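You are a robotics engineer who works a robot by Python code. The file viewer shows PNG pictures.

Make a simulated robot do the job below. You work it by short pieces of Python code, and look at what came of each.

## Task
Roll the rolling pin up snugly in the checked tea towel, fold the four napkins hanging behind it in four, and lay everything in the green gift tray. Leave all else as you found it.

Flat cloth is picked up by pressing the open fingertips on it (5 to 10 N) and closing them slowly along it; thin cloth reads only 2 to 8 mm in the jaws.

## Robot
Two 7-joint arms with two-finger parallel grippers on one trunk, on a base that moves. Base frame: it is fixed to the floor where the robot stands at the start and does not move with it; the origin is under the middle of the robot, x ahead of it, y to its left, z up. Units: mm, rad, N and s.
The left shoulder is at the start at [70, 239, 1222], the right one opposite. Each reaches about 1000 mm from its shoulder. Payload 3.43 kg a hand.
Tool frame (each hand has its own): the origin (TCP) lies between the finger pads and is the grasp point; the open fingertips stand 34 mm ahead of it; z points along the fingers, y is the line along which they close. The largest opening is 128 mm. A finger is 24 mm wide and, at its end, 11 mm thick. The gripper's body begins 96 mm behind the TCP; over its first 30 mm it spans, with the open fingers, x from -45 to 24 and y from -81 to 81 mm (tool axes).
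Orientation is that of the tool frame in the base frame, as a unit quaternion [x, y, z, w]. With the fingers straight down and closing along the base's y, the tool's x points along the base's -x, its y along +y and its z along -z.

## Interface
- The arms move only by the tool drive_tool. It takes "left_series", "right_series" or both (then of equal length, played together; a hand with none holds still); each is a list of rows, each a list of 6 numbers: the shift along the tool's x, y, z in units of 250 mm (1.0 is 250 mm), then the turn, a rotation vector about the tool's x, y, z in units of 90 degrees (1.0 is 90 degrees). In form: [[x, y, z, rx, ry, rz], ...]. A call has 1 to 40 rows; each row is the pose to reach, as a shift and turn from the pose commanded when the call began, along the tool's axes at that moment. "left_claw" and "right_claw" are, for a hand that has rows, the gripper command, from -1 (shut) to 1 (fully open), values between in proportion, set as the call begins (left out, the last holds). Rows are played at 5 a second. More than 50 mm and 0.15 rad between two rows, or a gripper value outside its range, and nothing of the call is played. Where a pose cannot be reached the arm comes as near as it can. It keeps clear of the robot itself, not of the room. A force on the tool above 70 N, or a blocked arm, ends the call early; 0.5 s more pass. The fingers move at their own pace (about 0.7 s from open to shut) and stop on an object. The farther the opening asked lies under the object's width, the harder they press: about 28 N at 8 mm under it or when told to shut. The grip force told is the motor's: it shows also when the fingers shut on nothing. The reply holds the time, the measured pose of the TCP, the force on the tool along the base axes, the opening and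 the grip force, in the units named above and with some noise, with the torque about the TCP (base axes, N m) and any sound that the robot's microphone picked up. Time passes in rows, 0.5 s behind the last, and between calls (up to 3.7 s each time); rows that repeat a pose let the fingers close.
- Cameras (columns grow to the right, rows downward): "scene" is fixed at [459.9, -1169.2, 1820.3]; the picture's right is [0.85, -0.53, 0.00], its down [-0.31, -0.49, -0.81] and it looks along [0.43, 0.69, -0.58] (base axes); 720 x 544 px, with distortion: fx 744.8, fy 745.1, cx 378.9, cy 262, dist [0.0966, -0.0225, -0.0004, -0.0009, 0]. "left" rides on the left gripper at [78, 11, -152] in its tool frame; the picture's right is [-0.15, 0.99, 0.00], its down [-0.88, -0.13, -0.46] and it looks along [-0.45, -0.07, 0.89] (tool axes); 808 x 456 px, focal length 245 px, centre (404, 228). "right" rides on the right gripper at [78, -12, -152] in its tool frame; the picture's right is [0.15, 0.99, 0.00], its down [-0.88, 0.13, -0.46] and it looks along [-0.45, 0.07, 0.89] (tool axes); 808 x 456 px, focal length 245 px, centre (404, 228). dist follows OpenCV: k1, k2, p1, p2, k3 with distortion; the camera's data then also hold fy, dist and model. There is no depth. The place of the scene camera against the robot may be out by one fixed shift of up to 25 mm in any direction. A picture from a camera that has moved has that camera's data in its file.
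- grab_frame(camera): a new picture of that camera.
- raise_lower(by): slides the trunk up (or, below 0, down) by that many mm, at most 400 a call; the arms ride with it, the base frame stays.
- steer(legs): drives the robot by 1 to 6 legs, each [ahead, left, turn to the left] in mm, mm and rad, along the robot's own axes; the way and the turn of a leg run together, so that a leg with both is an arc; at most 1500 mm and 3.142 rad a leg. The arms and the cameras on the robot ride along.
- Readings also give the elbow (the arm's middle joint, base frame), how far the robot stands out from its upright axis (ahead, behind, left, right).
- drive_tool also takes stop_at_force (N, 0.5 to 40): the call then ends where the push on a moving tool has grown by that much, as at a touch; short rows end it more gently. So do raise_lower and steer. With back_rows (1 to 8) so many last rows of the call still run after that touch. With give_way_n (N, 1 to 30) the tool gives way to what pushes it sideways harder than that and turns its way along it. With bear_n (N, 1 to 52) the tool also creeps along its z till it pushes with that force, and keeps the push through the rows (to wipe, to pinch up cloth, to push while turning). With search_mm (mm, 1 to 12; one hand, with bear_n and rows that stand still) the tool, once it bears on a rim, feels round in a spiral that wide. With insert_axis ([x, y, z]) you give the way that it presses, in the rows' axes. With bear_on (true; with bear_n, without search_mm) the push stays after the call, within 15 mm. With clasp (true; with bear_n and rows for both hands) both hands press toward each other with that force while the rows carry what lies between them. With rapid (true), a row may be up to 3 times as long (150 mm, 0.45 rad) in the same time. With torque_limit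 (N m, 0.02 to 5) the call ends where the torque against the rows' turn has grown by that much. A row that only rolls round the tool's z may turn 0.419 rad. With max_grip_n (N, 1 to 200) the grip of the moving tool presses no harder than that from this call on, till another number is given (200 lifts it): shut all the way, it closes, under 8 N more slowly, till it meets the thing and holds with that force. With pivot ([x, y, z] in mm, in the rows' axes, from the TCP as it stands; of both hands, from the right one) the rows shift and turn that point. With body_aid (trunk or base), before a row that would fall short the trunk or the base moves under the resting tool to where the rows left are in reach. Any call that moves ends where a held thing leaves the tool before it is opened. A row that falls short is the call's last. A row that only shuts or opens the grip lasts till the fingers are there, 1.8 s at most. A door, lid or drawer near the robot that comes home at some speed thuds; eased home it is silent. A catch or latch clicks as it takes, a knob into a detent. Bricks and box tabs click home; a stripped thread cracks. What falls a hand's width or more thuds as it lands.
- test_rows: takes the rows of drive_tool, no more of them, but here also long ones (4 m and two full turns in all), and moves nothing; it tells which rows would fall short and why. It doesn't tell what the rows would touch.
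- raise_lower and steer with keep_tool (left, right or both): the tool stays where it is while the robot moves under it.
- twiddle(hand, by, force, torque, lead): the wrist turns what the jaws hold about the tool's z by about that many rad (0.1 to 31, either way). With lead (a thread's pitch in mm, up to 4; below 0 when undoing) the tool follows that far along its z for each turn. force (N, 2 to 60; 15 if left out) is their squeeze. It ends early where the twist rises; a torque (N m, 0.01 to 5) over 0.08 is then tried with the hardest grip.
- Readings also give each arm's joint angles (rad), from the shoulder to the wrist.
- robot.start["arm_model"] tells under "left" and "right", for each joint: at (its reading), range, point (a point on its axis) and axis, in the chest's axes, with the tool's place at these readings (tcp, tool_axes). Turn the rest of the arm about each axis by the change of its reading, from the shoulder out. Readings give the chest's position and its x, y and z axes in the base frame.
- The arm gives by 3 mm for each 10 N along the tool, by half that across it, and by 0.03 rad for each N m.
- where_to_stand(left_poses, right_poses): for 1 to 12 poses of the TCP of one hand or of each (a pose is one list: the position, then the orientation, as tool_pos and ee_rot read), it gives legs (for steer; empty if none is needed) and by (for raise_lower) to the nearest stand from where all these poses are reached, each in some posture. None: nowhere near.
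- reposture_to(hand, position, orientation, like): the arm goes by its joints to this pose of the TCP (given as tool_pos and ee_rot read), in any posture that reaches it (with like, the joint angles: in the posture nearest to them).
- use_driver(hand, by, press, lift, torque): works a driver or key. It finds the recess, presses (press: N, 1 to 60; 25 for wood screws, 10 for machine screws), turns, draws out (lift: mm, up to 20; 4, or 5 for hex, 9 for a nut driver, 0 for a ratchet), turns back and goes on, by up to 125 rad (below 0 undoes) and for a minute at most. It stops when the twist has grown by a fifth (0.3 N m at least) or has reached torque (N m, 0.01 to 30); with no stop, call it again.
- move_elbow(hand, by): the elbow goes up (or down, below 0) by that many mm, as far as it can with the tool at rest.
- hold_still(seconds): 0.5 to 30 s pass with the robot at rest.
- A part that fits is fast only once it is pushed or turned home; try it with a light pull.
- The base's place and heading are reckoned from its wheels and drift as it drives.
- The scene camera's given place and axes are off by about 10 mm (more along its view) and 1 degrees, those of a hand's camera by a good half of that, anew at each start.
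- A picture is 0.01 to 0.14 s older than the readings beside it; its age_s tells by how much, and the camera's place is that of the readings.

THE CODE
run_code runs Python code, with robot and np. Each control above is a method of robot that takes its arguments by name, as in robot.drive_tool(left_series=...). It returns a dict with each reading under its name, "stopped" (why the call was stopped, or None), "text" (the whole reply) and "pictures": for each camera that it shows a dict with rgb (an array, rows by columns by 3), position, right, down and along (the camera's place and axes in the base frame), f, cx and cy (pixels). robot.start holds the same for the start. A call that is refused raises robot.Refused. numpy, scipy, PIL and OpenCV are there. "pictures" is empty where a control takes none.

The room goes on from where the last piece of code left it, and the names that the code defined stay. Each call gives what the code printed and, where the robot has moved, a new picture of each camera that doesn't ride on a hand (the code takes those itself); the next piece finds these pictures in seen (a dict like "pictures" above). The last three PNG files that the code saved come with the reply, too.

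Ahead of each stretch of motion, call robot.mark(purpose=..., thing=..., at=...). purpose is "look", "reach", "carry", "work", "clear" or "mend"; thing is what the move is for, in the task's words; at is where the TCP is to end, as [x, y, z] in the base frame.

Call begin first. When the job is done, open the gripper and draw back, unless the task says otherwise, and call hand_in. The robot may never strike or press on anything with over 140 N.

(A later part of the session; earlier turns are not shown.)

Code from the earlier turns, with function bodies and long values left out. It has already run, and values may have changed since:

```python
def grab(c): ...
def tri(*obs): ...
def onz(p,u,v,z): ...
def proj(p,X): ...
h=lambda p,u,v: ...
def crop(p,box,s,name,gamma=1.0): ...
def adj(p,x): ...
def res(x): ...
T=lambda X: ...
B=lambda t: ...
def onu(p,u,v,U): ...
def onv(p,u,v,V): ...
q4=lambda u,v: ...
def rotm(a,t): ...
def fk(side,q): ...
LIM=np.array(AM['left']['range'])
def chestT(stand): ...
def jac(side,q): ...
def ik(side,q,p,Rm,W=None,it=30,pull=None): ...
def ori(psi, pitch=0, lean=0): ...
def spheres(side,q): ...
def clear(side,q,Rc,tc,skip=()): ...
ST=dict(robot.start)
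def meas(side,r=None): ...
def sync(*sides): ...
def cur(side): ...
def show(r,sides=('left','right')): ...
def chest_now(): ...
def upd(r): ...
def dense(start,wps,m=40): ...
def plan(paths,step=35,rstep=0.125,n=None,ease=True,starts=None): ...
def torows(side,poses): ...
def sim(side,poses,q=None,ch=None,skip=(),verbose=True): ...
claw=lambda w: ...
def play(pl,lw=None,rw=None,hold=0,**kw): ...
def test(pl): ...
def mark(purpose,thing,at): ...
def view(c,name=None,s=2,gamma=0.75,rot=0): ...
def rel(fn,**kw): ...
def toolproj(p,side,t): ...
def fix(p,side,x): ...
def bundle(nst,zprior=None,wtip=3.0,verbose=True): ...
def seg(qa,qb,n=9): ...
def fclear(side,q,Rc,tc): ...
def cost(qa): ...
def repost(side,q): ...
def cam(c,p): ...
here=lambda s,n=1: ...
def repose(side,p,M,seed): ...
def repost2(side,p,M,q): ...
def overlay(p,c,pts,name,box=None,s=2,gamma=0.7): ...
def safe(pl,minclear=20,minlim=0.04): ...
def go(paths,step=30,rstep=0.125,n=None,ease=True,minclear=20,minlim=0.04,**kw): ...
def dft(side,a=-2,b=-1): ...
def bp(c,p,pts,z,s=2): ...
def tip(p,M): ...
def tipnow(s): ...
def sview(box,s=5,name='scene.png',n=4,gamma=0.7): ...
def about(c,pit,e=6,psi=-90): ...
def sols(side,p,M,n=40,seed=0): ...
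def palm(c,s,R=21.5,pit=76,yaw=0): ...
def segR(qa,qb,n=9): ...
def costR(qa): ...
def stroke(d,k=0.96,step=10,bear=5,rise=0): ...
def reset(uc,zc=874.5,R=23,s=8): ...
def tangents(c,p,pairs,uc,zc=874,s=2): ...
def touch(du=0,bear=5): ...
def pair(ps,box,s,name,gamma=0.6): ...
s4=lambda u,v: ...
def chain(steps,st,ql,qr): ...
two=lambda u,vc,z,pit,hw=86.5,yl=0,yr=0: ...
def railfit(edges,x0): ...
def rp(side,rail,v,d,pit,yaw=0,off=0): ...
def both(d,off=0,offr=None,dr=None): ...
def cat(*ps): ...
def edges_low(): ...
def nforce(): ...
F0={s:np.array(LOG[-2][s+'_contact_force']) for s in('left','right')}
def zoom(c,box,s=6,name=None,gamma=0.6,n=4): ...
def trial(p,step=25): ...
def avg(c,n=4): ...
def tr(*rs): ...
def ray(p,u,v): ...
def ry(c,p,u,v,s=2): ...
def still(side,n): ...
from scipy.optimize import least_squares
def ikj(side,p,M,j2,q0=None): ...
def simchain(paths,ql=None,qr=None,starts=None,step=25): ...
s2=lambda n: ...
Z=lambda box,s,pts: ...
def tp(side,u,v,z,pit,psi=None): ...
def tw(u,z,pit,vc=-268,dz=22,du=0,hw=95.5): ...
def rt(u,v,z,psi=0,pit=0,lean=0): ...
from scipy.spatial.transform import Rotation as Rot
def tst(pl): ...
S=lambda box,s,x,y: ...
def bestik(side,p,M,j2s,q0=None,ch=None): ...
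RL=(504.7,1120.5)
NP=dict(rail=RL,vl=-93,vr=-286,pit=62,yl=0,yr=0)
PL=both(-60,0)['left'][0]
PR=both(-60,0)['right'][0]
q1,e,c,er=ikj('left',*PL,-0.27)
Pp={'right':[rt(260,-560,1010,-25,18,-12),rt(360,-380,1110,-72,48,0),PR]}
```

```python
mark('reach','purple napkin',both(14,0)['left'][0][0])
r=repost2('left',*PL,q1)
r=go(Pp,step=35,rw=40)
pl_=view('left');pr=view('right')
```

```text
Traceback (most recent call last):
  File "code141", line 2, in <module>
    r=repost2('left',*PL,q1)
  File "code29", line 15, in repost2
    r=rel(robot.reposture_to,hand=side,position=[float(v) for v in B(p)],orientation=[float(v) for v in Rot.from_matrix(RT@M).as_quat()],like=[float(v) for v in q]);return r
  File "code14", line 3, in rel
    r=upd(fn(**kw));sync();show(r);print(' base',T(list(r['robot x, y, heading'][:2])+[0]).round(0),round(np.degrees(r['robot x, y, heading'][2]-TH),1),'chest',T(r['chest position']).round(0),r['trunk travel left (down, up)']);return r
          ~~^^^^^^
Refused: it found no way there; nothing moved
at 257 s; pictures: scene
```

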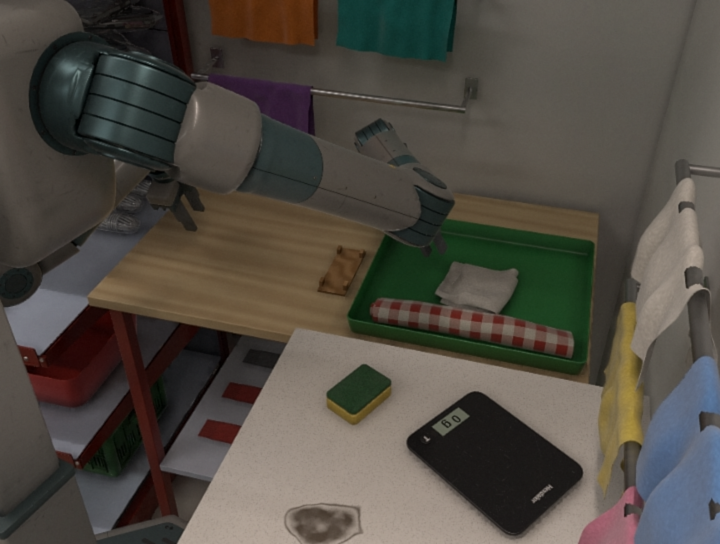

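```python
done=False
for j2 in (-0.24,-0.21,-0.19,-0.17,-0.15):
    q1,e,c,er=ikj('left',*PL,j2);print(j2,e,c)
    try:
        r=repost2('left',*PL,q1);done=True;break
    except robot.Refused as ex: print('refused',ex)
if done:
    r=go(Pp,step=35,rw=40)
    pl_=view('left');pr=view('right')
```

```text
-0.24 [ -68.  -93. 1088.] (86, 'up', 'shA')
refused it found no way there; nothing moved
-0.21 [ -66.  -81. 1085.] (77, 'up', 'shA')
refused it found no way there; nothing moved
-0.19 [ -64.  -74. 1083.] (71, 'fore', 'shA')
t 259.4 stopped: None {}
  left p [ 422.   -93.5 1164.6] z [ 0.88  0.   -0.47] F [-1.7 -0.1 -1.3] w 40.0 g 0.1 elb [ -64.  -67. 1080.] q [ 0.39 -0.17  0.07  1.92 -0.31 -1.21 -1.52] (65, 'up', 'shA')
  right p [ 227.7 -656.6  957.6] z [ 0.03 -0.47 -0.88] F [ 1.  -0.2  0.3] w 25.7 g 0.0 elb [ -87. -679. 1227.] q [ 0.89  0.54 -1.18  1.35  0.57 -1.66 -2.5 ] (109, 'body', 'tray')
 base [-353. -175.    0.] -13.0 chest [-349. -174. 1458.] [-939.0, 1.0]
 sim right 18 q [ 0.67 -0.05 -0.69  1.54 -0.14 -1.14 -1.01] elb [ -53. -446. 1141.] err 0.0 lim 0.34 (118, 'body', 'tray')
t 263.6 stopped: None {}
  right p [ 421.9 -284.6 1165. ] z [ 0.88  0.   -0.47] F [-0.3 -0.9 -0.2] w 39.7 g 0.0 elb [ -53. -447. 1140.] q [ 0.67 -0.04 -0.7   1.56 -0.13 -1.15 -1.  ] (122, 'body', 'napk')
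at 264 s; pictures: scene, left.png, right.png
```

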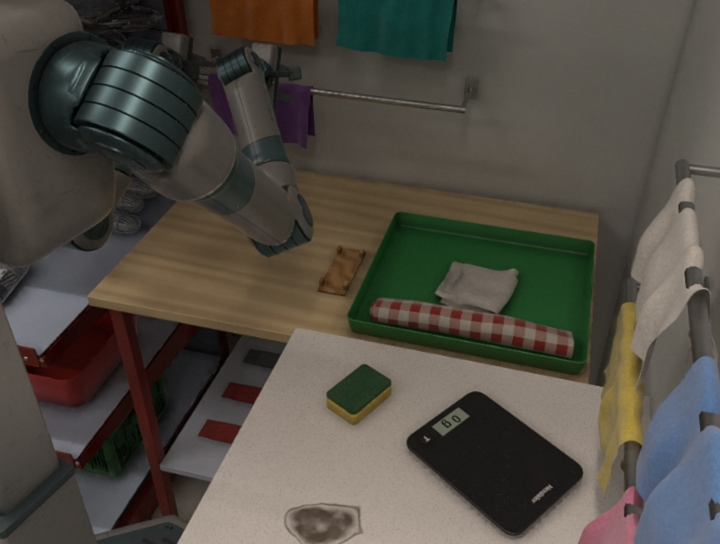

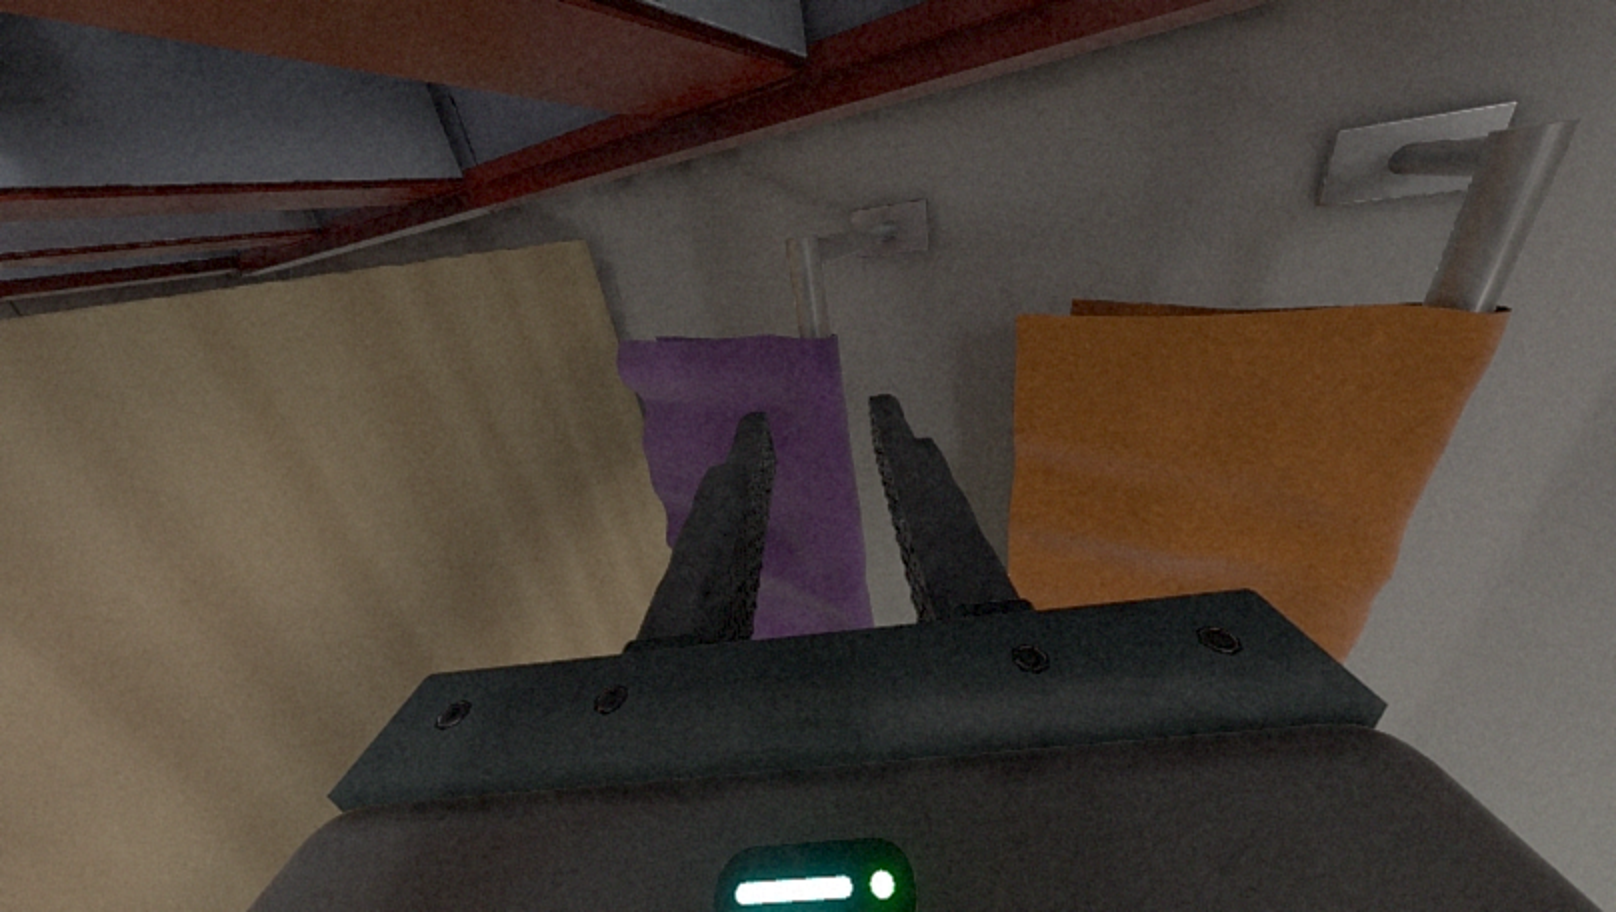

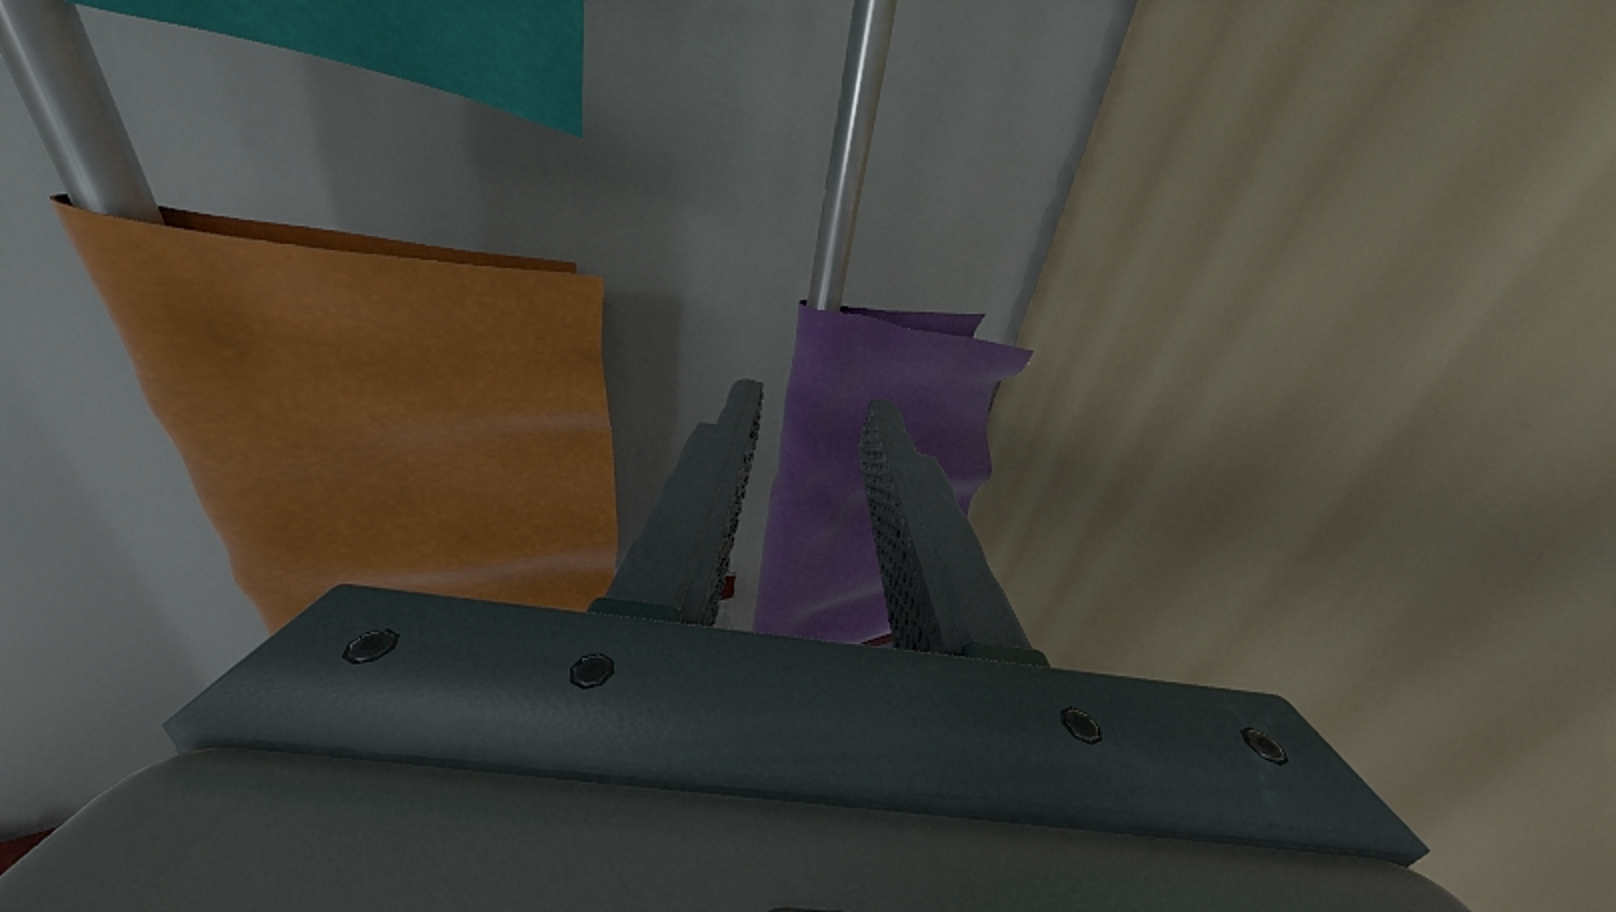

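```python
pl_=avg('left',8);pr=avg('right',8)
def onU(c,p,pts,u):
    out=[]
    for x,y in pts:
        a,d=ry(c,p,x,y);out.append(a+d*(u-a[0])/d[0])
    return np.array(out).round(1)
print('lower L',onU('left',pl_,[(803,242),(814,332),(837,336)],504.7))
print('lower R',onU('right',pr,[(874,2),(849,155),(824,305),(802,302)],504.7))
print('purple L front/back',onU('left',pl_,[(619,341)],496),onU('left',pl_,[(657,338)],513))
print('purple R front/back',onU('right',pr,[(1033,351)],490),onU('right',pr,[(985,314)],513))
for u in (542,548):
    print('upper L',u,onU('left',pl_,[(1535,127),(1462,303)],u).tolist(),'upper R',onU('right',pr,[(35,3),(117,208)],u).tolist())
zoom('left',(760,200,960,380),8,'a.png');zoom('left',(1380,90,1600,330),6,'b.png');zoom('right',(0,0,240,240),6,'c.png')
```

```text
lower L [[ 504.7  -23.6 1122.8]
 [ 504.7  -65.  1121.7]
 [ 504.7  -67.3 1134.2]]
lower R [[ 504.7 -426.2 1121.7]
 [ 504.7 -377.7 1121.5]
 [ 504.7 -317.1 1121.5]
 [ 504.7 -317.8 1133.2]]
purple L front/back [[496.  -64.3 989.3]] [[ 513.   -67.5 1003.9]]
purple R front/back [[ 490.  -301.2  982.5]] [[ 513.  -316.1 1005.8]]
upper L 542 [[542.0, -21.8, 1348.8], [542.0, -71.8, 1349.2]] upper R [[542.0, -372.4, 1346.8], [542.0, -324.6, 1348.4]]
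upper L 548 [[548.0, -22.0, 1351.3], [548.0, -73.3, 1351.7]] upper R [[548.0, -372.7, 1349.4], [548.0, -323.8, 1351.0]]
at 264 s; pictures: a.png, b.png, c.png
```

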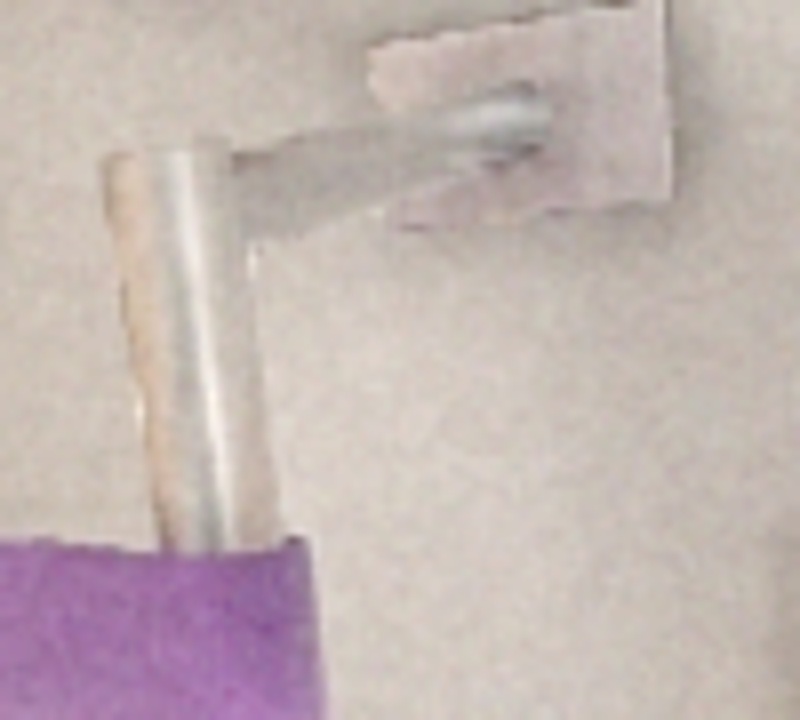

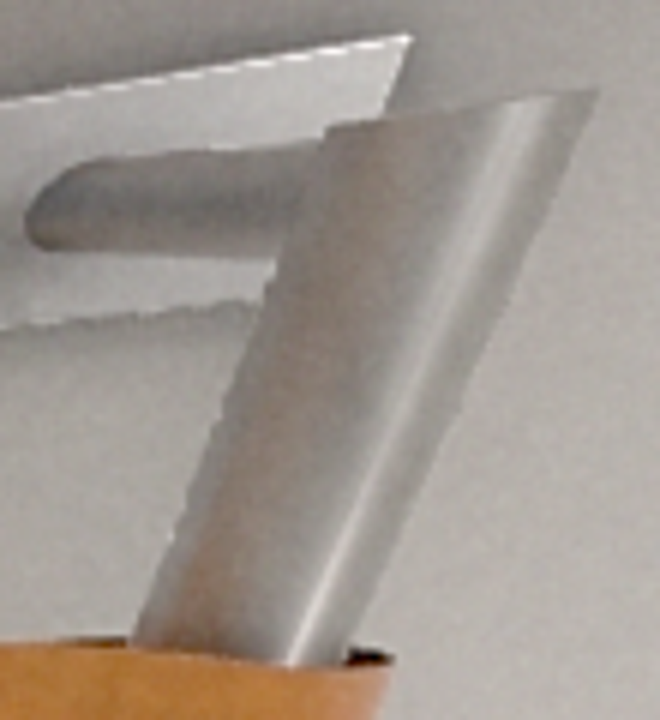

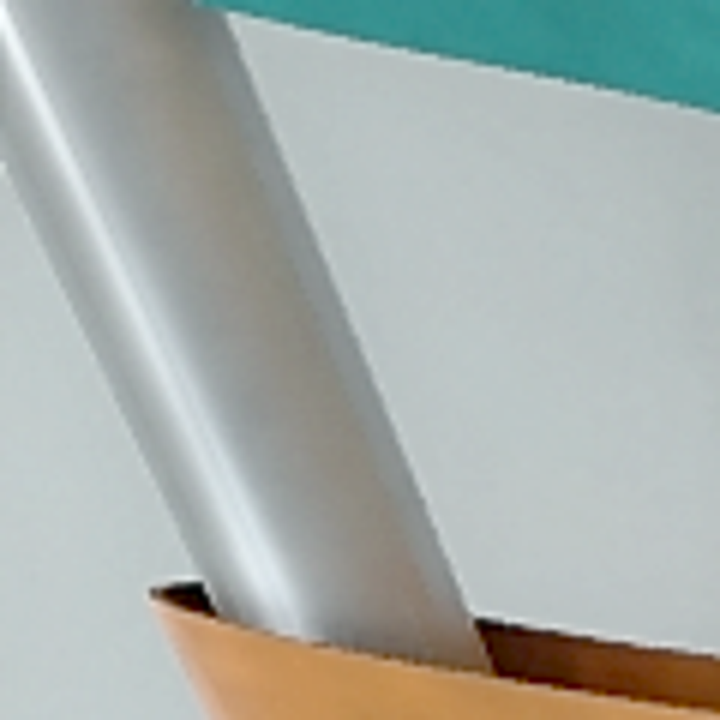

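```python
NP['rail']=(504.7,1121.0)
r=go(both(12,0),step=16)
F0={s:np.array(ST[s+'_contact_force']) for s in ('left','right')} if not isinstance(F0,dict) else {s:np.array(ST[s+'_contact_force']) for s in ('left','right')}
mark('work','purple napkin',both(-16,0)['left'][0][0])
r=play(s2(4),lw=0,rw=0,max_grip_n=9)
nforce()
pl_=zoom('left',(600,260,1000,640),4,gamma=0.8);pr=zoom('right',(660,240,1100,640),4,gamma=0.8)
```

```text
sim left 6 q [ 0.48 -0.14  0.1   1.65 -0.3  -1.03 -1.47] elb [ -26.  -57. 1096.] err 0.0 lim 0.23 (42, 'up', 'shA')
 sim right 6 q [ 0.77 -0.1  -0.69  1.21 -0.13 -0.92 -0.97] elb [ -21. -429. 1171.] err 0.0 lim 0.3 (172, 'up', 'counter')
t 266.2 stopped: None {}
  left p [ 485.3  -93.1 1131.5] z [ 0.88 -0.   -0.47] F [-1.8  0.1 -0.5] w 40.0 g 0.1 elb [ -29.  -54. 1094.] q [ 0.47 -0.13  0.09  1.67 -0.29 -1.05 -1.46] (39, 'up', 'shA')
  right p [ 485.  -286.3 1130.4] z [ 0.88  0.   -0.47] F [-0.4 -1.6 -0.2] w 39.7 g 0.1 elb [ -25. -432. 1168.] q [ 0.76 -0.09 -0.69  1.24 -0.13 -0.93 -0.97] (59, 'body', 'napk')
t 268.9 stopped: None {}
  left p [ 485.   -92.8 1132.2] z [ 0.88 -0.   -0.47] F [-1.3  0.4 -0.1] w 18.2 g 8.3 elb [ -29.  -54. 1094.] q [ 0.47 -0.13  0.09  1.67 -0.29 -1.05 -1.46] (39, 'up', 'shA')
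  right p [ 484.5 -286.8 1131.7] z [ 0.88  0.   -0.47] F [-1.3 -1.3  0.5] w 18.2 g 7.8 elb [ -23. -432. 1169.] q [ 0.76 -0.09 -0.69  1.24 -0.13 -0.94 -0.97] (59, 'body', 'napk')
   left d 11.3 off 0.7 F along 0.3 F up 0.6 w 18.2 g 8.3
   right d 11.1 off -0.2 F along -1.2 F up 0.2 w 18.2 g 7.8
at 269 s; pictures: scene, left_z.png, right_z.png
```

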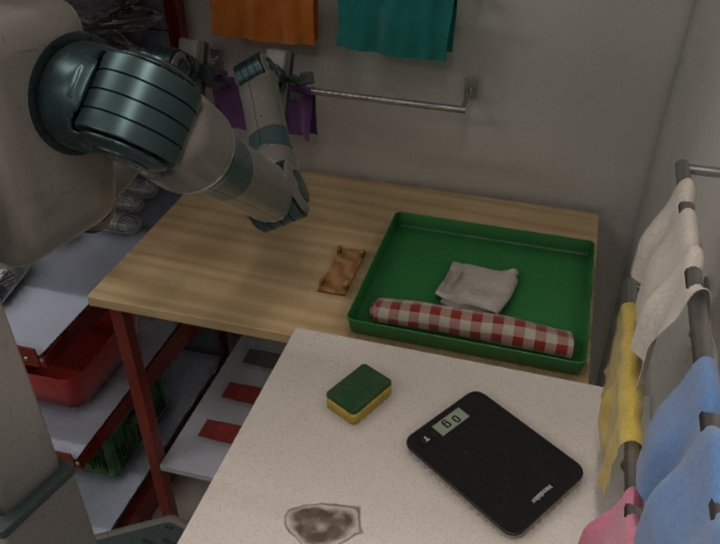

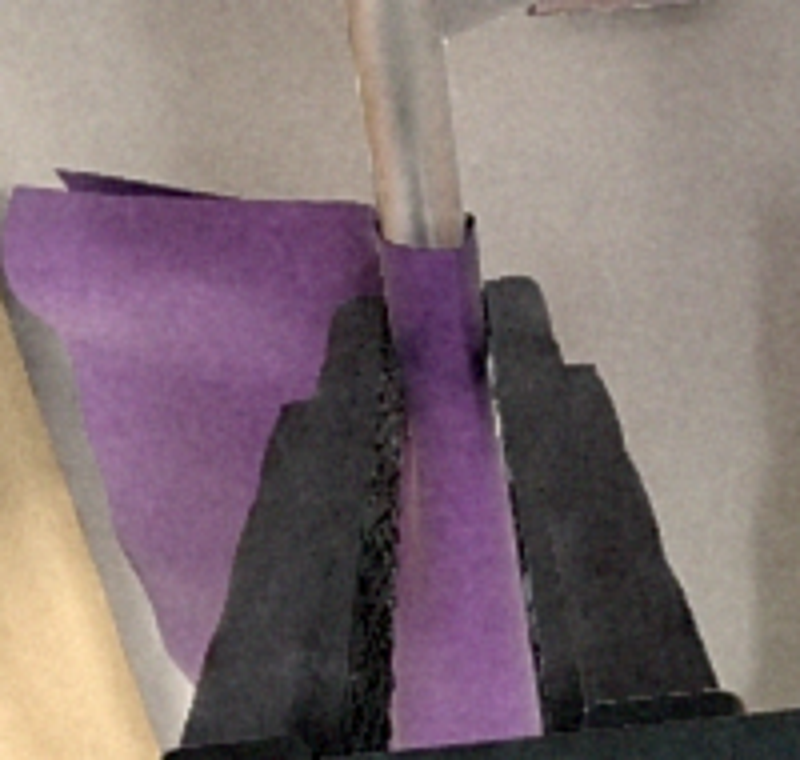

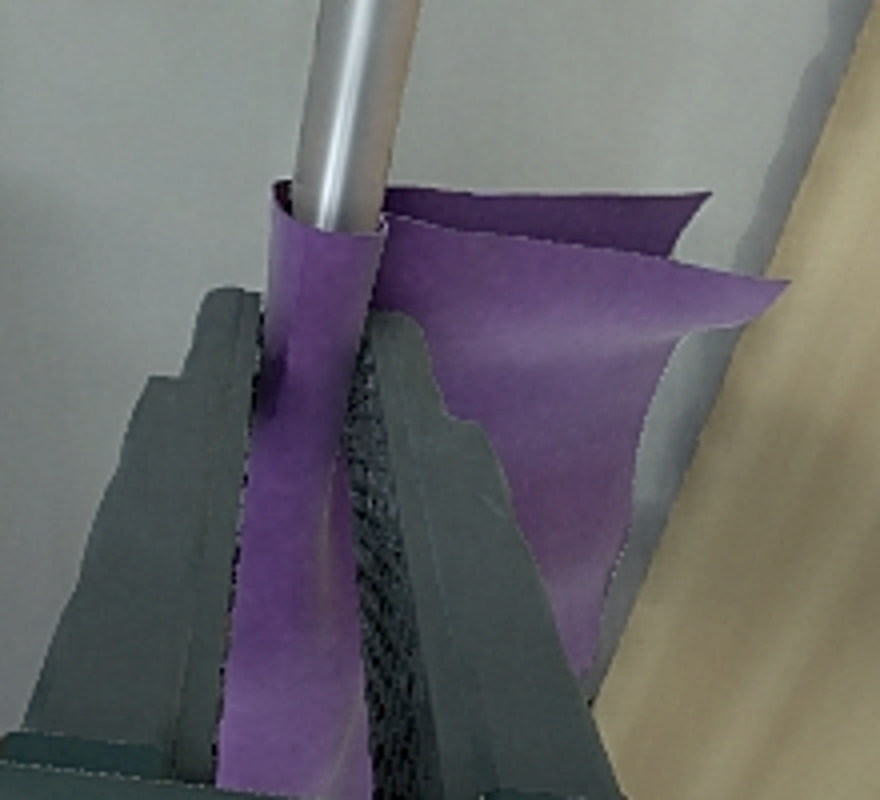

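```python
r=play(plan(both(-15,0),step=2.0,ease=False),hold=2,lw=0,rw=0,max_grip_n=9);nforce()
pl_=zoom('left',(560,260,1000,640),4,gamma=0.8);pr=zoom('right',(660,240,1100,640),4,gamma=0.8)
```

```text
t 272.4 stopped: None {}
  left p [ 461.5  -92.3 1143.5] z [ 0.88 -0.   -0.47] F [-1.3 -0.3 -1.3] w 2.3 g 9.1 elb [ -43.  -59. 1088.] q [ 0.44 -0.14  0.09  1.77 -0.29 -1.1  -1.49] (47, 'up', 'shA')
  right p [ 460.8 -286.4 1143.7] z [ 0.88  0.   -0.47] F [-0.4 -1.5 -0.1] w 2.2 g 8.7 elb [ -37. -437. 1155.] q [ 0.72 -0.08 -0.68  1.37 -0.13 -1.02 -1.  ] (82, 'body', 'napk')
   left d -14.7 off -0.3 F along 0.8 F up -0.5 w 2.3 g 9.1
   right d -15.4 off -0.7 F along -0.1 F up 0.1 w 2.2 g 8.7
at 273 s; pictures: scene, left_z.png, right_z.png
```

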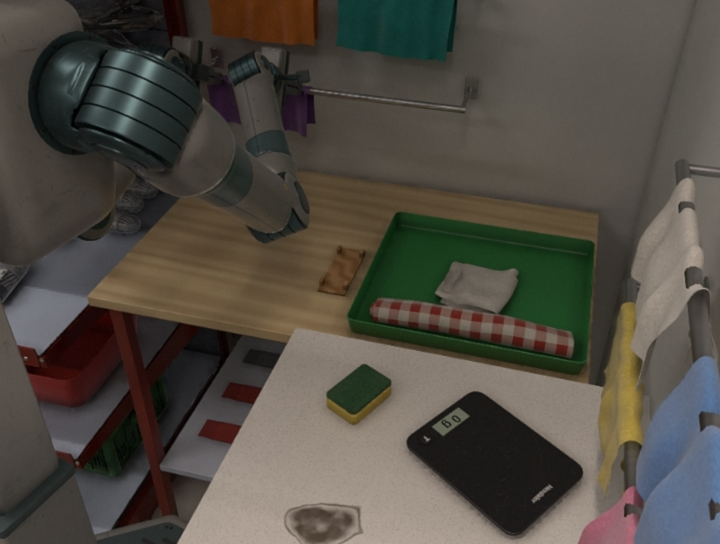

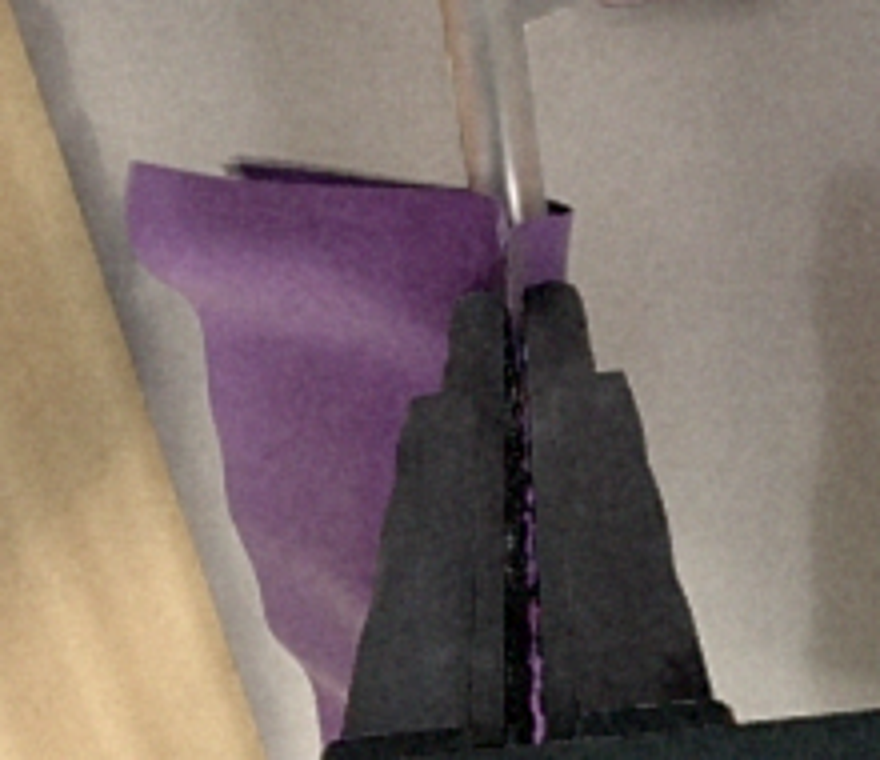

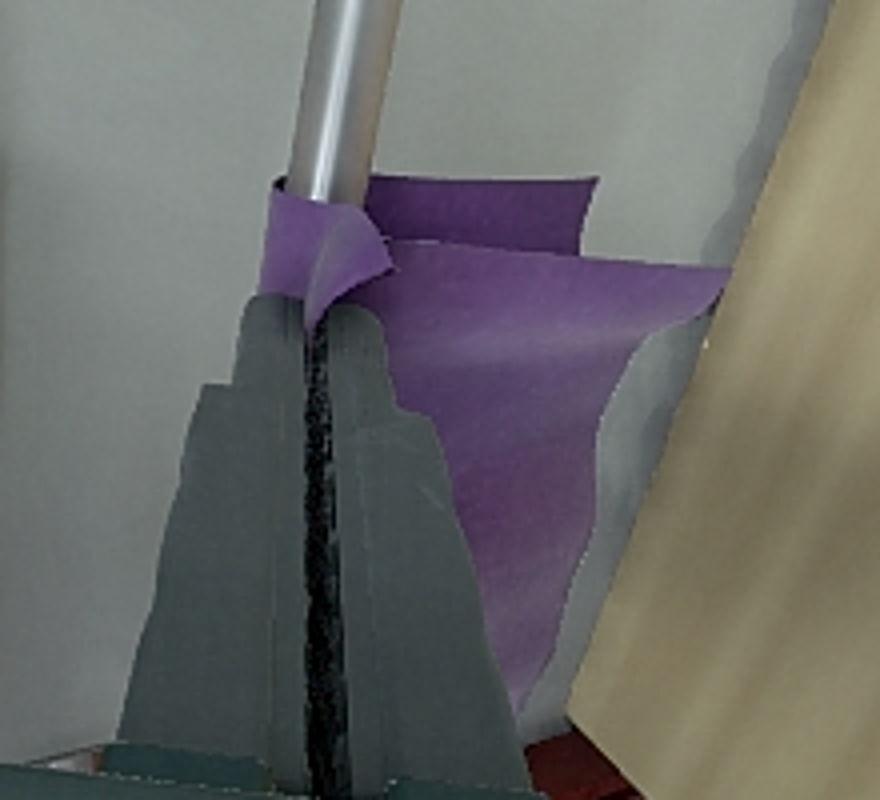

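```python
W=[two(440,-205,1160,62,hw=97),two(352,-240,1150,58,hw=97.5),two(320,-268,1085,52,hw=98),two(318,-270,1022,46,hw=98)]
L=[two(255,-270,1000,45,hw=98),two(185,-270,965,44,hw=98),two(125,-270,915,44,hw=98),two(85,-270,875,44,hw=98),two(62,-270,863,44,hw=98)]
for k in (2,3,4): safe(plan(cat(*W[:k]),step=20))
safe(plan(cat(*W,*L),step=25))
```

```text
sim left 9 q [ 0.25 -0.31 -0.06  2.13 -0.47 -1.36 -1.53] elb [-132. -114. 1073.] err 0.0 lim 0.09 (52, 'up', 'shA')
 sim right 9 q [ 0.54  0.1  -0.66  1.92 -0.05 -1.38 -1.06] elb [-108. -498. 1106.] err 0.0 lim 0.33 (133, 'up', 'counter')
 sim left 13 q [ 0.16 -0.36 -0.1   2.07 -0.52 -1.32 -1.48] elb [-174. -125. 1069.] err 0.0 lim 0.04 (52, 'up', 'shA')
 sim right 13 q [ 0.46  0.17 -0.64  1.93  0.02 -1.37 -1.07] elb [-146. -521. 1089.] err 0.0 lim 0.33 (116, 'up', 'counter')
 sim left 16 q [ 0.14 -0.35 -0.06  1.96 -0.49 -1.3  -1.45] elb [-178. -119. 1066.] err 0.0 lim 0.04 (52, 'up', 'shA')
 sim right 16 q [ 0.44  0.17 -0.65  1.81  0.05 -1.33 -1.08] elb [-153. -518. 1085.] err 0.0 lim 0.33 (112, 'up', 'counter')
 sim left 25 q [-0.55 -0.36 -0.24  2.02 -0.7  -0.79 -1.18] elb [-444.  -68. 1103.] err 0.0 lim 0.02 (53, 'up', 'shA')
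 sim right 25 q [-0.16  0.39 -0.72  2.05 -0.28 -1.04 -0.89] elb [-412. -548. 1056.] err 0.0 lim 0.34 (65, 'cam', 'counter')
at 273 s; pictures: scene
```

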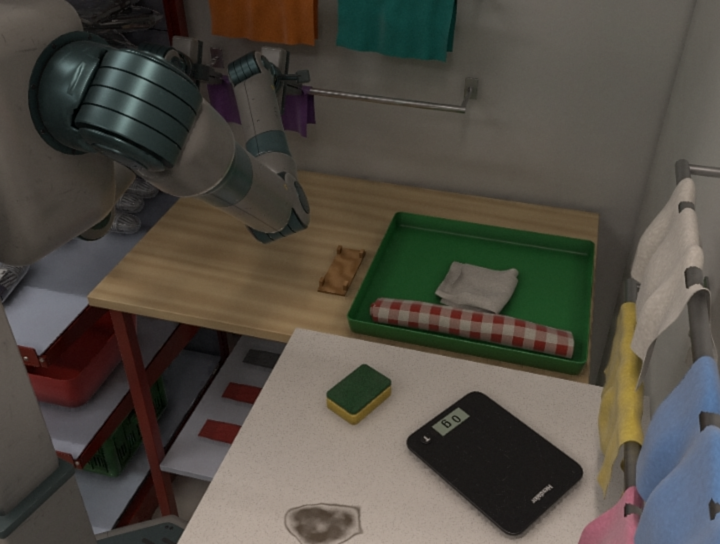

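```python
mark('carry','purple napkin',L[-1]['right'][0][0])
print(tst(plan(cat(*W[:2]),step=16)))
r=go(cat(*W[:2]),step=16,lw=0,rw=0,max_grip_n=16)
safe(plan(cat(*W[2:]),step=20));safe(plan(cat(*W[2:],*L),step=25))
pl_=view('left');pr=view('right')
```

```text
every row is in reach
 sim left 11 q [ 0.25 -0.31 -0.06  2.13 -0.47 -1.36 -1.53] elb [-132. -114. 1073.] err 0.0 lim 0.09 (51, 'up', 'shA')
 sim right 11 q [ 0.54  0.1  -0.66  1.92 -0.05 -1.38 -1.06] elb [-108. -498. 1106.] err 0.0 lim 0.33 (133, 'up', 'counter')
t 276.7 stopped: None {}
  left p [ 322.7 -141.9 1168.4] z [ 0.85  0.   -0.53] F [-1.4 -0.3 -1.3] w 2.3 g 16.4 elb [-107.  -51. 1059.] q [ 0.27 -0.14 -0.2   2.15 -0.43 -1.46 -1.33] (75, 'fore', 'shA')
  right p [ 322.  -337.9 1167.8] z [ 0.85  0.   -0.53] F [-0.5 -1.3  0.1] w 2.2 g 16.7 elb [-110. -500. 1104.] q [ 0.54  0.11 -0.66  1.94 -0.05 -1.38 -1.05] (132, 'up', 'counter')
 sim left 8 q [ 0.17 -0.18 -0.21  1.96 -0.44 -1.4  -1.26] elb [-152.  -58. 1050.] err 0.0 lim 0.22 (78, 'fore', 'shA')
 sim right 8 q [ 0.44  0.17 -0.66  1.81  0.05 -1.33 -1.07] elb [-152. -519. 1086.] err 0.0 lim 0.51 (113, 'up', 'counter')
 sim left 19 q [-0.48 -0.16 -0.41  2.02 -0.75 -0.97 -0.93] elb [-414.    4. 1071.] err 0.0 lim 0.21 (78, 'body', 'table')
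 sim right 19 q [-0.16  0.39 -0.73  2.05 -0.28 -1.04 -0.88] elb [-411. -550. 1055.] err 0.0 lim 0.43 (65, 'cam', 'counter')
at 278 s; pictures: scene, left.png, right.png
```

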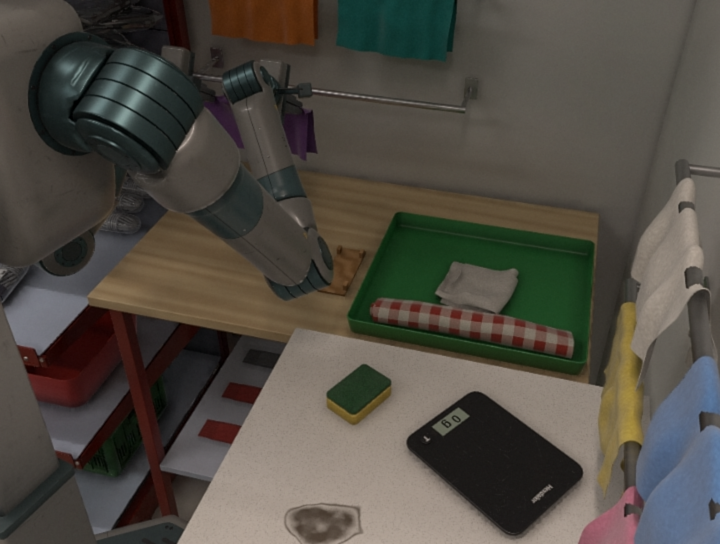

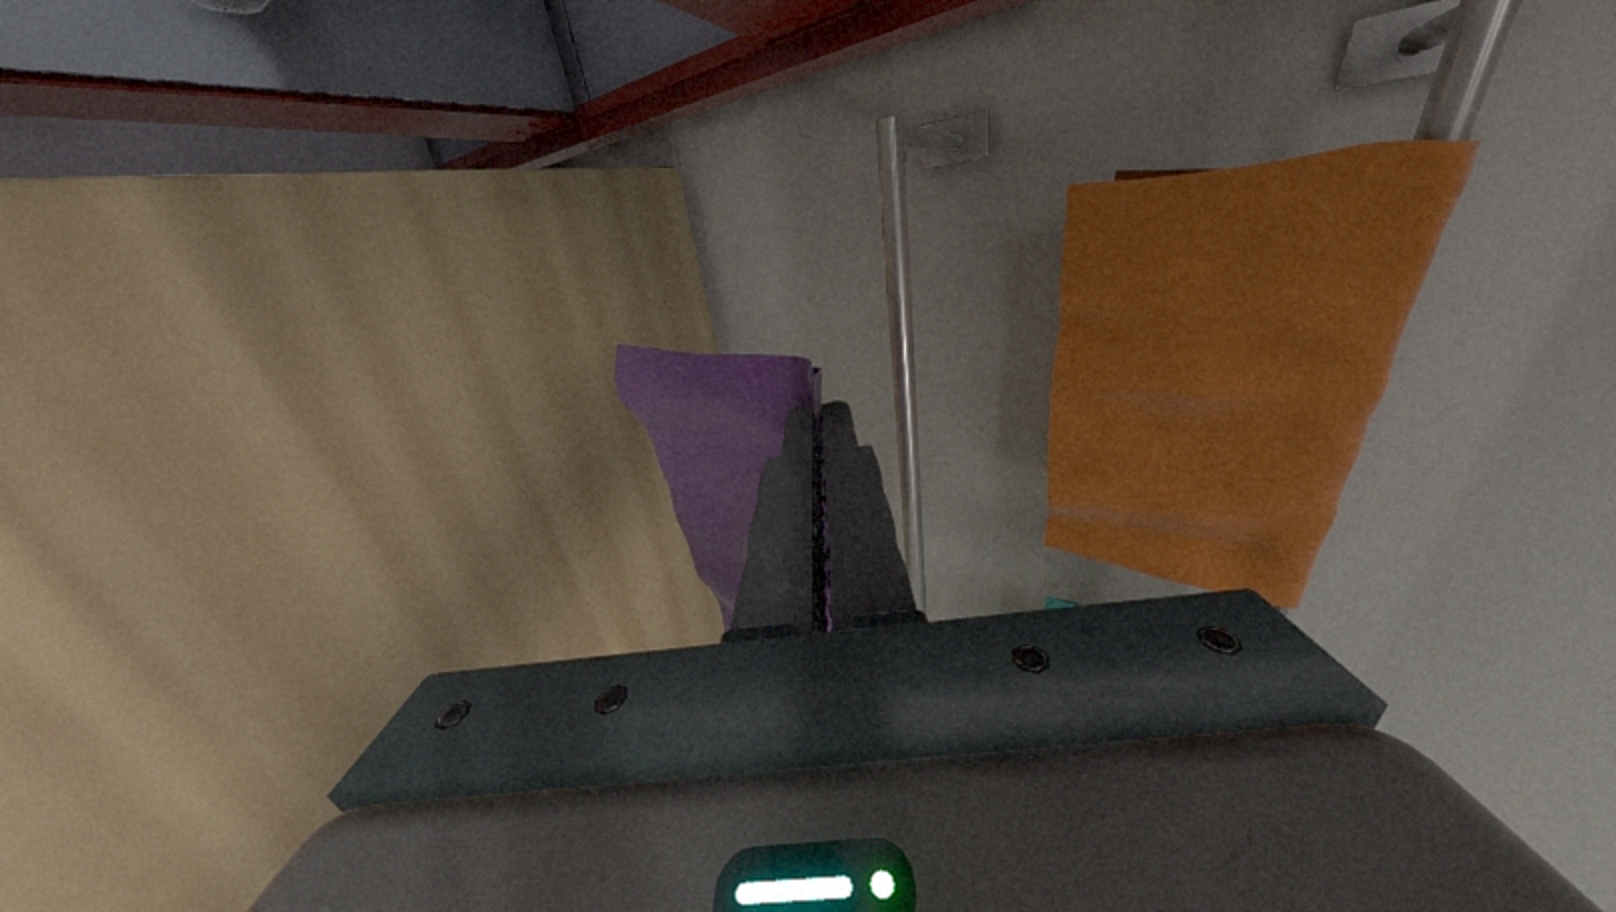

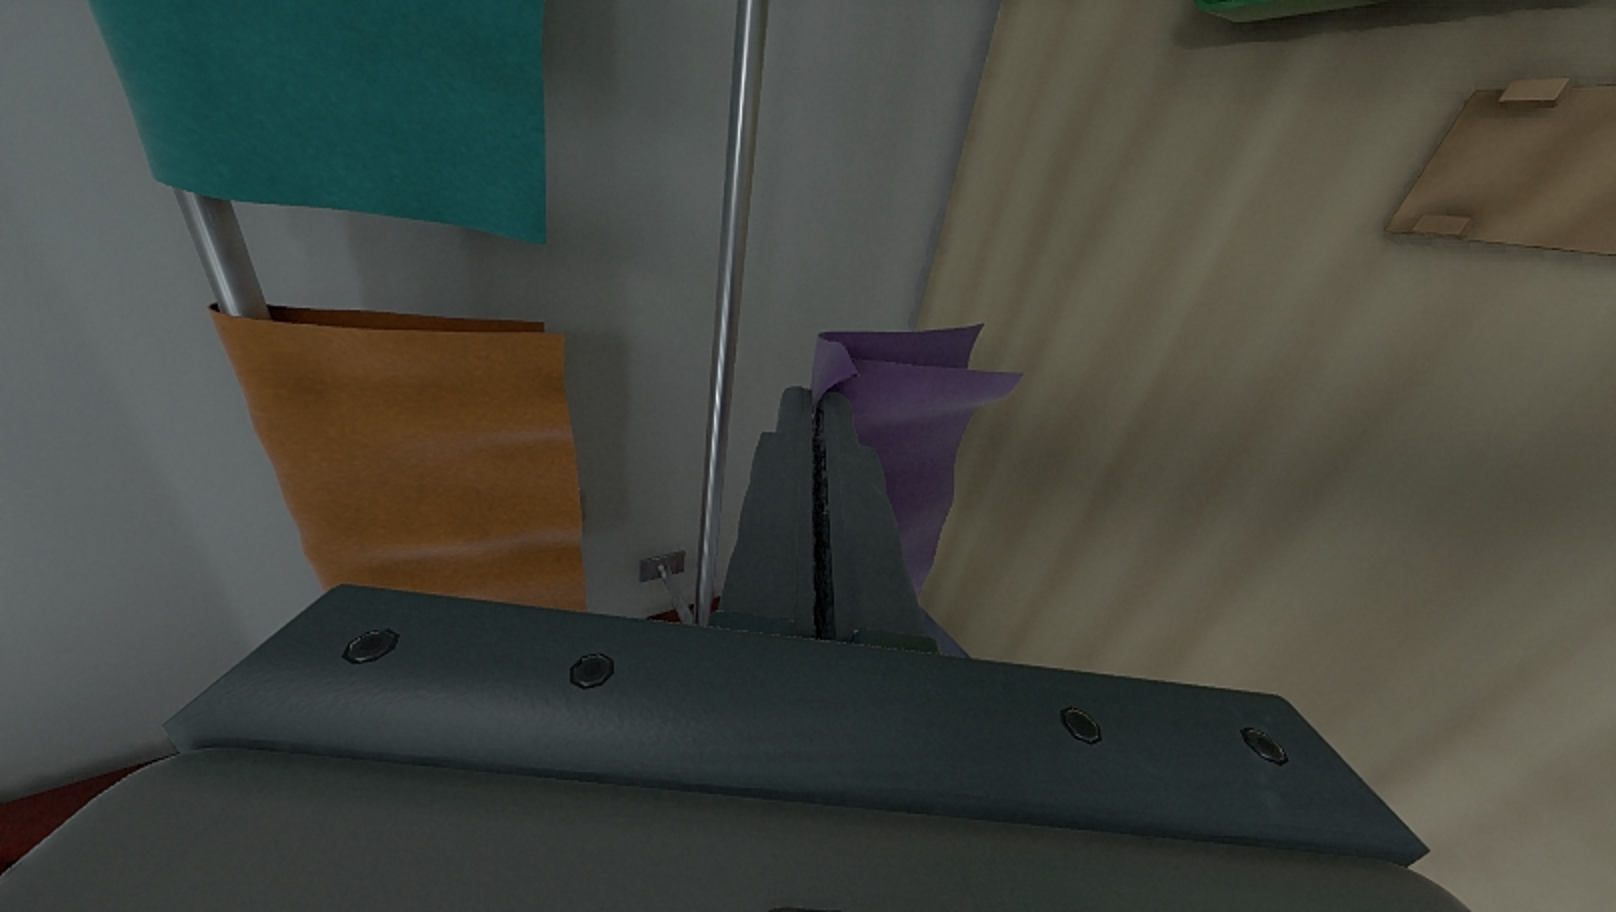

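```python
pl_=avg('left');pr=avg('right');ps=avg('scene')
sview((190,80,340,180),8)
print(onU('left',pl_,[(617,345)],352),onU('left',pl_,[(617,345)],362))
for u in (335,350,365): print(u,onU('right',pr,[(1021,374),(984,324),(955,460)],u).tolist())
```

```text
[[ 352.  -107.8 1032.5]] [[ 362.  -110.8 1018. ]]
335 [[335.0, -358.1, 1052.0], [335.0, -380.1, 1088.1], [335.0, -317.3, 1077.8]]
350 [[350.0, -351.8, 1028.4], [350.0, -376.4, 1068.7], [350.0, -306.2, 1057.3]]
365 [[365.0, -345.5, 1004.9], [365.0, -372.6, 1049.4], [365.0, -295.1, 1036.8]]
at 278 s; pictures: scene.png
```

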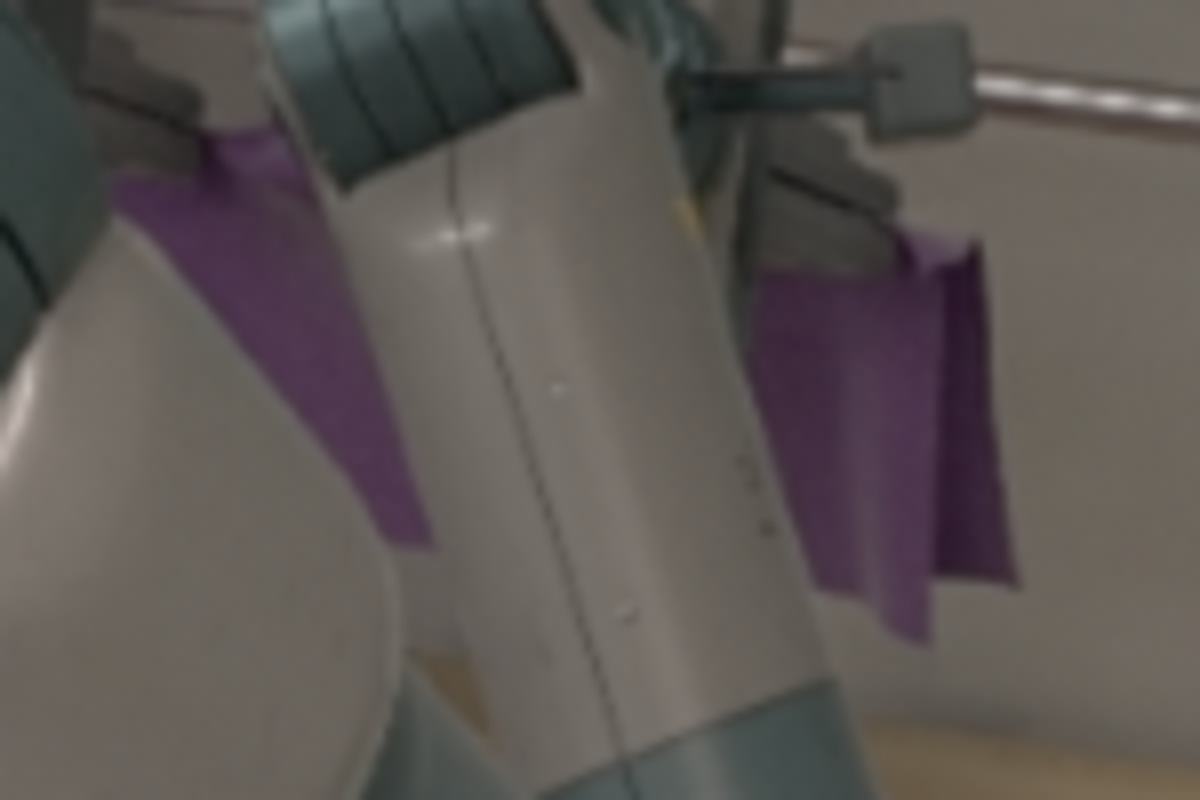

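```python
print(tr(ry('right',pr,1021,374),ry('scene',ps,*S((190,80),8,930,645),1)),tr(ry('right',pr,984,324),ry('scene',ps,*S((190,80),8,1020,588),1)))
W2=[two(340,-262,1070,52,hw=98),two(335,-268,1003,46,hw=98)]
L=[two(262,-268,976,45,hw=98),two(190,-268,945,44,hw=98),two(130,-268,905,44,hw=98),two(92,-268,874,44,hw=98),two(70,-268,863,44,hw=98)]
print(tst(plan(cat(*W2,*L),step=22)))
r=go(cat(*W2,*L),step=22)
pl_=view('left');pr=view('right')
```

```text
(array([ 348.4, -352.7, 1031. ]), [0.2, 0.2]) (array([ 373.7, -370.5, 1038.1]), [0.0, 0.0])
every row is in reach
 sim left 22 q [-0.47 -0.17 -0.39  2.01 -0.73 -0.96 -0.95] elb [-410.   -0. 1069.] err 0.0 lim 0.22 (73, 'body', 'table')
 sim right 22 q [-0.14  0.38 -0.73  2.04 -0.27 -1.05 -0.89] elb [-403. -547. 1053.] err 0.0 lim 0.47 (66, 'cam', 'counter')
t 283.9 stopped: None {}
  left p [  47.1 -170.   887.4] z [ 0.7  -0.   -0.72] F [-1.3  0.  -0.5] w 2.3 g 17.5 elb [-397.   23. 1063.] q [-0.44 -0.1  -0.44  2.02 -0.74 -1.01 -0.88] (77, 'body', 'table')
  right p [  45.  -366.7  887.6] z [ 0.69  0.   -0.72] F [ 0.4 -0.8  0.1] w 2.2 g 16.7 elb [-405. -547. 1053.] q [-0.14  0.38 -0.73  2.05 -0.27 -1.05 -0.9 ] (68, 'cam', 'counter')
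at 284 s; pictures: scene, left.png, right.png
```

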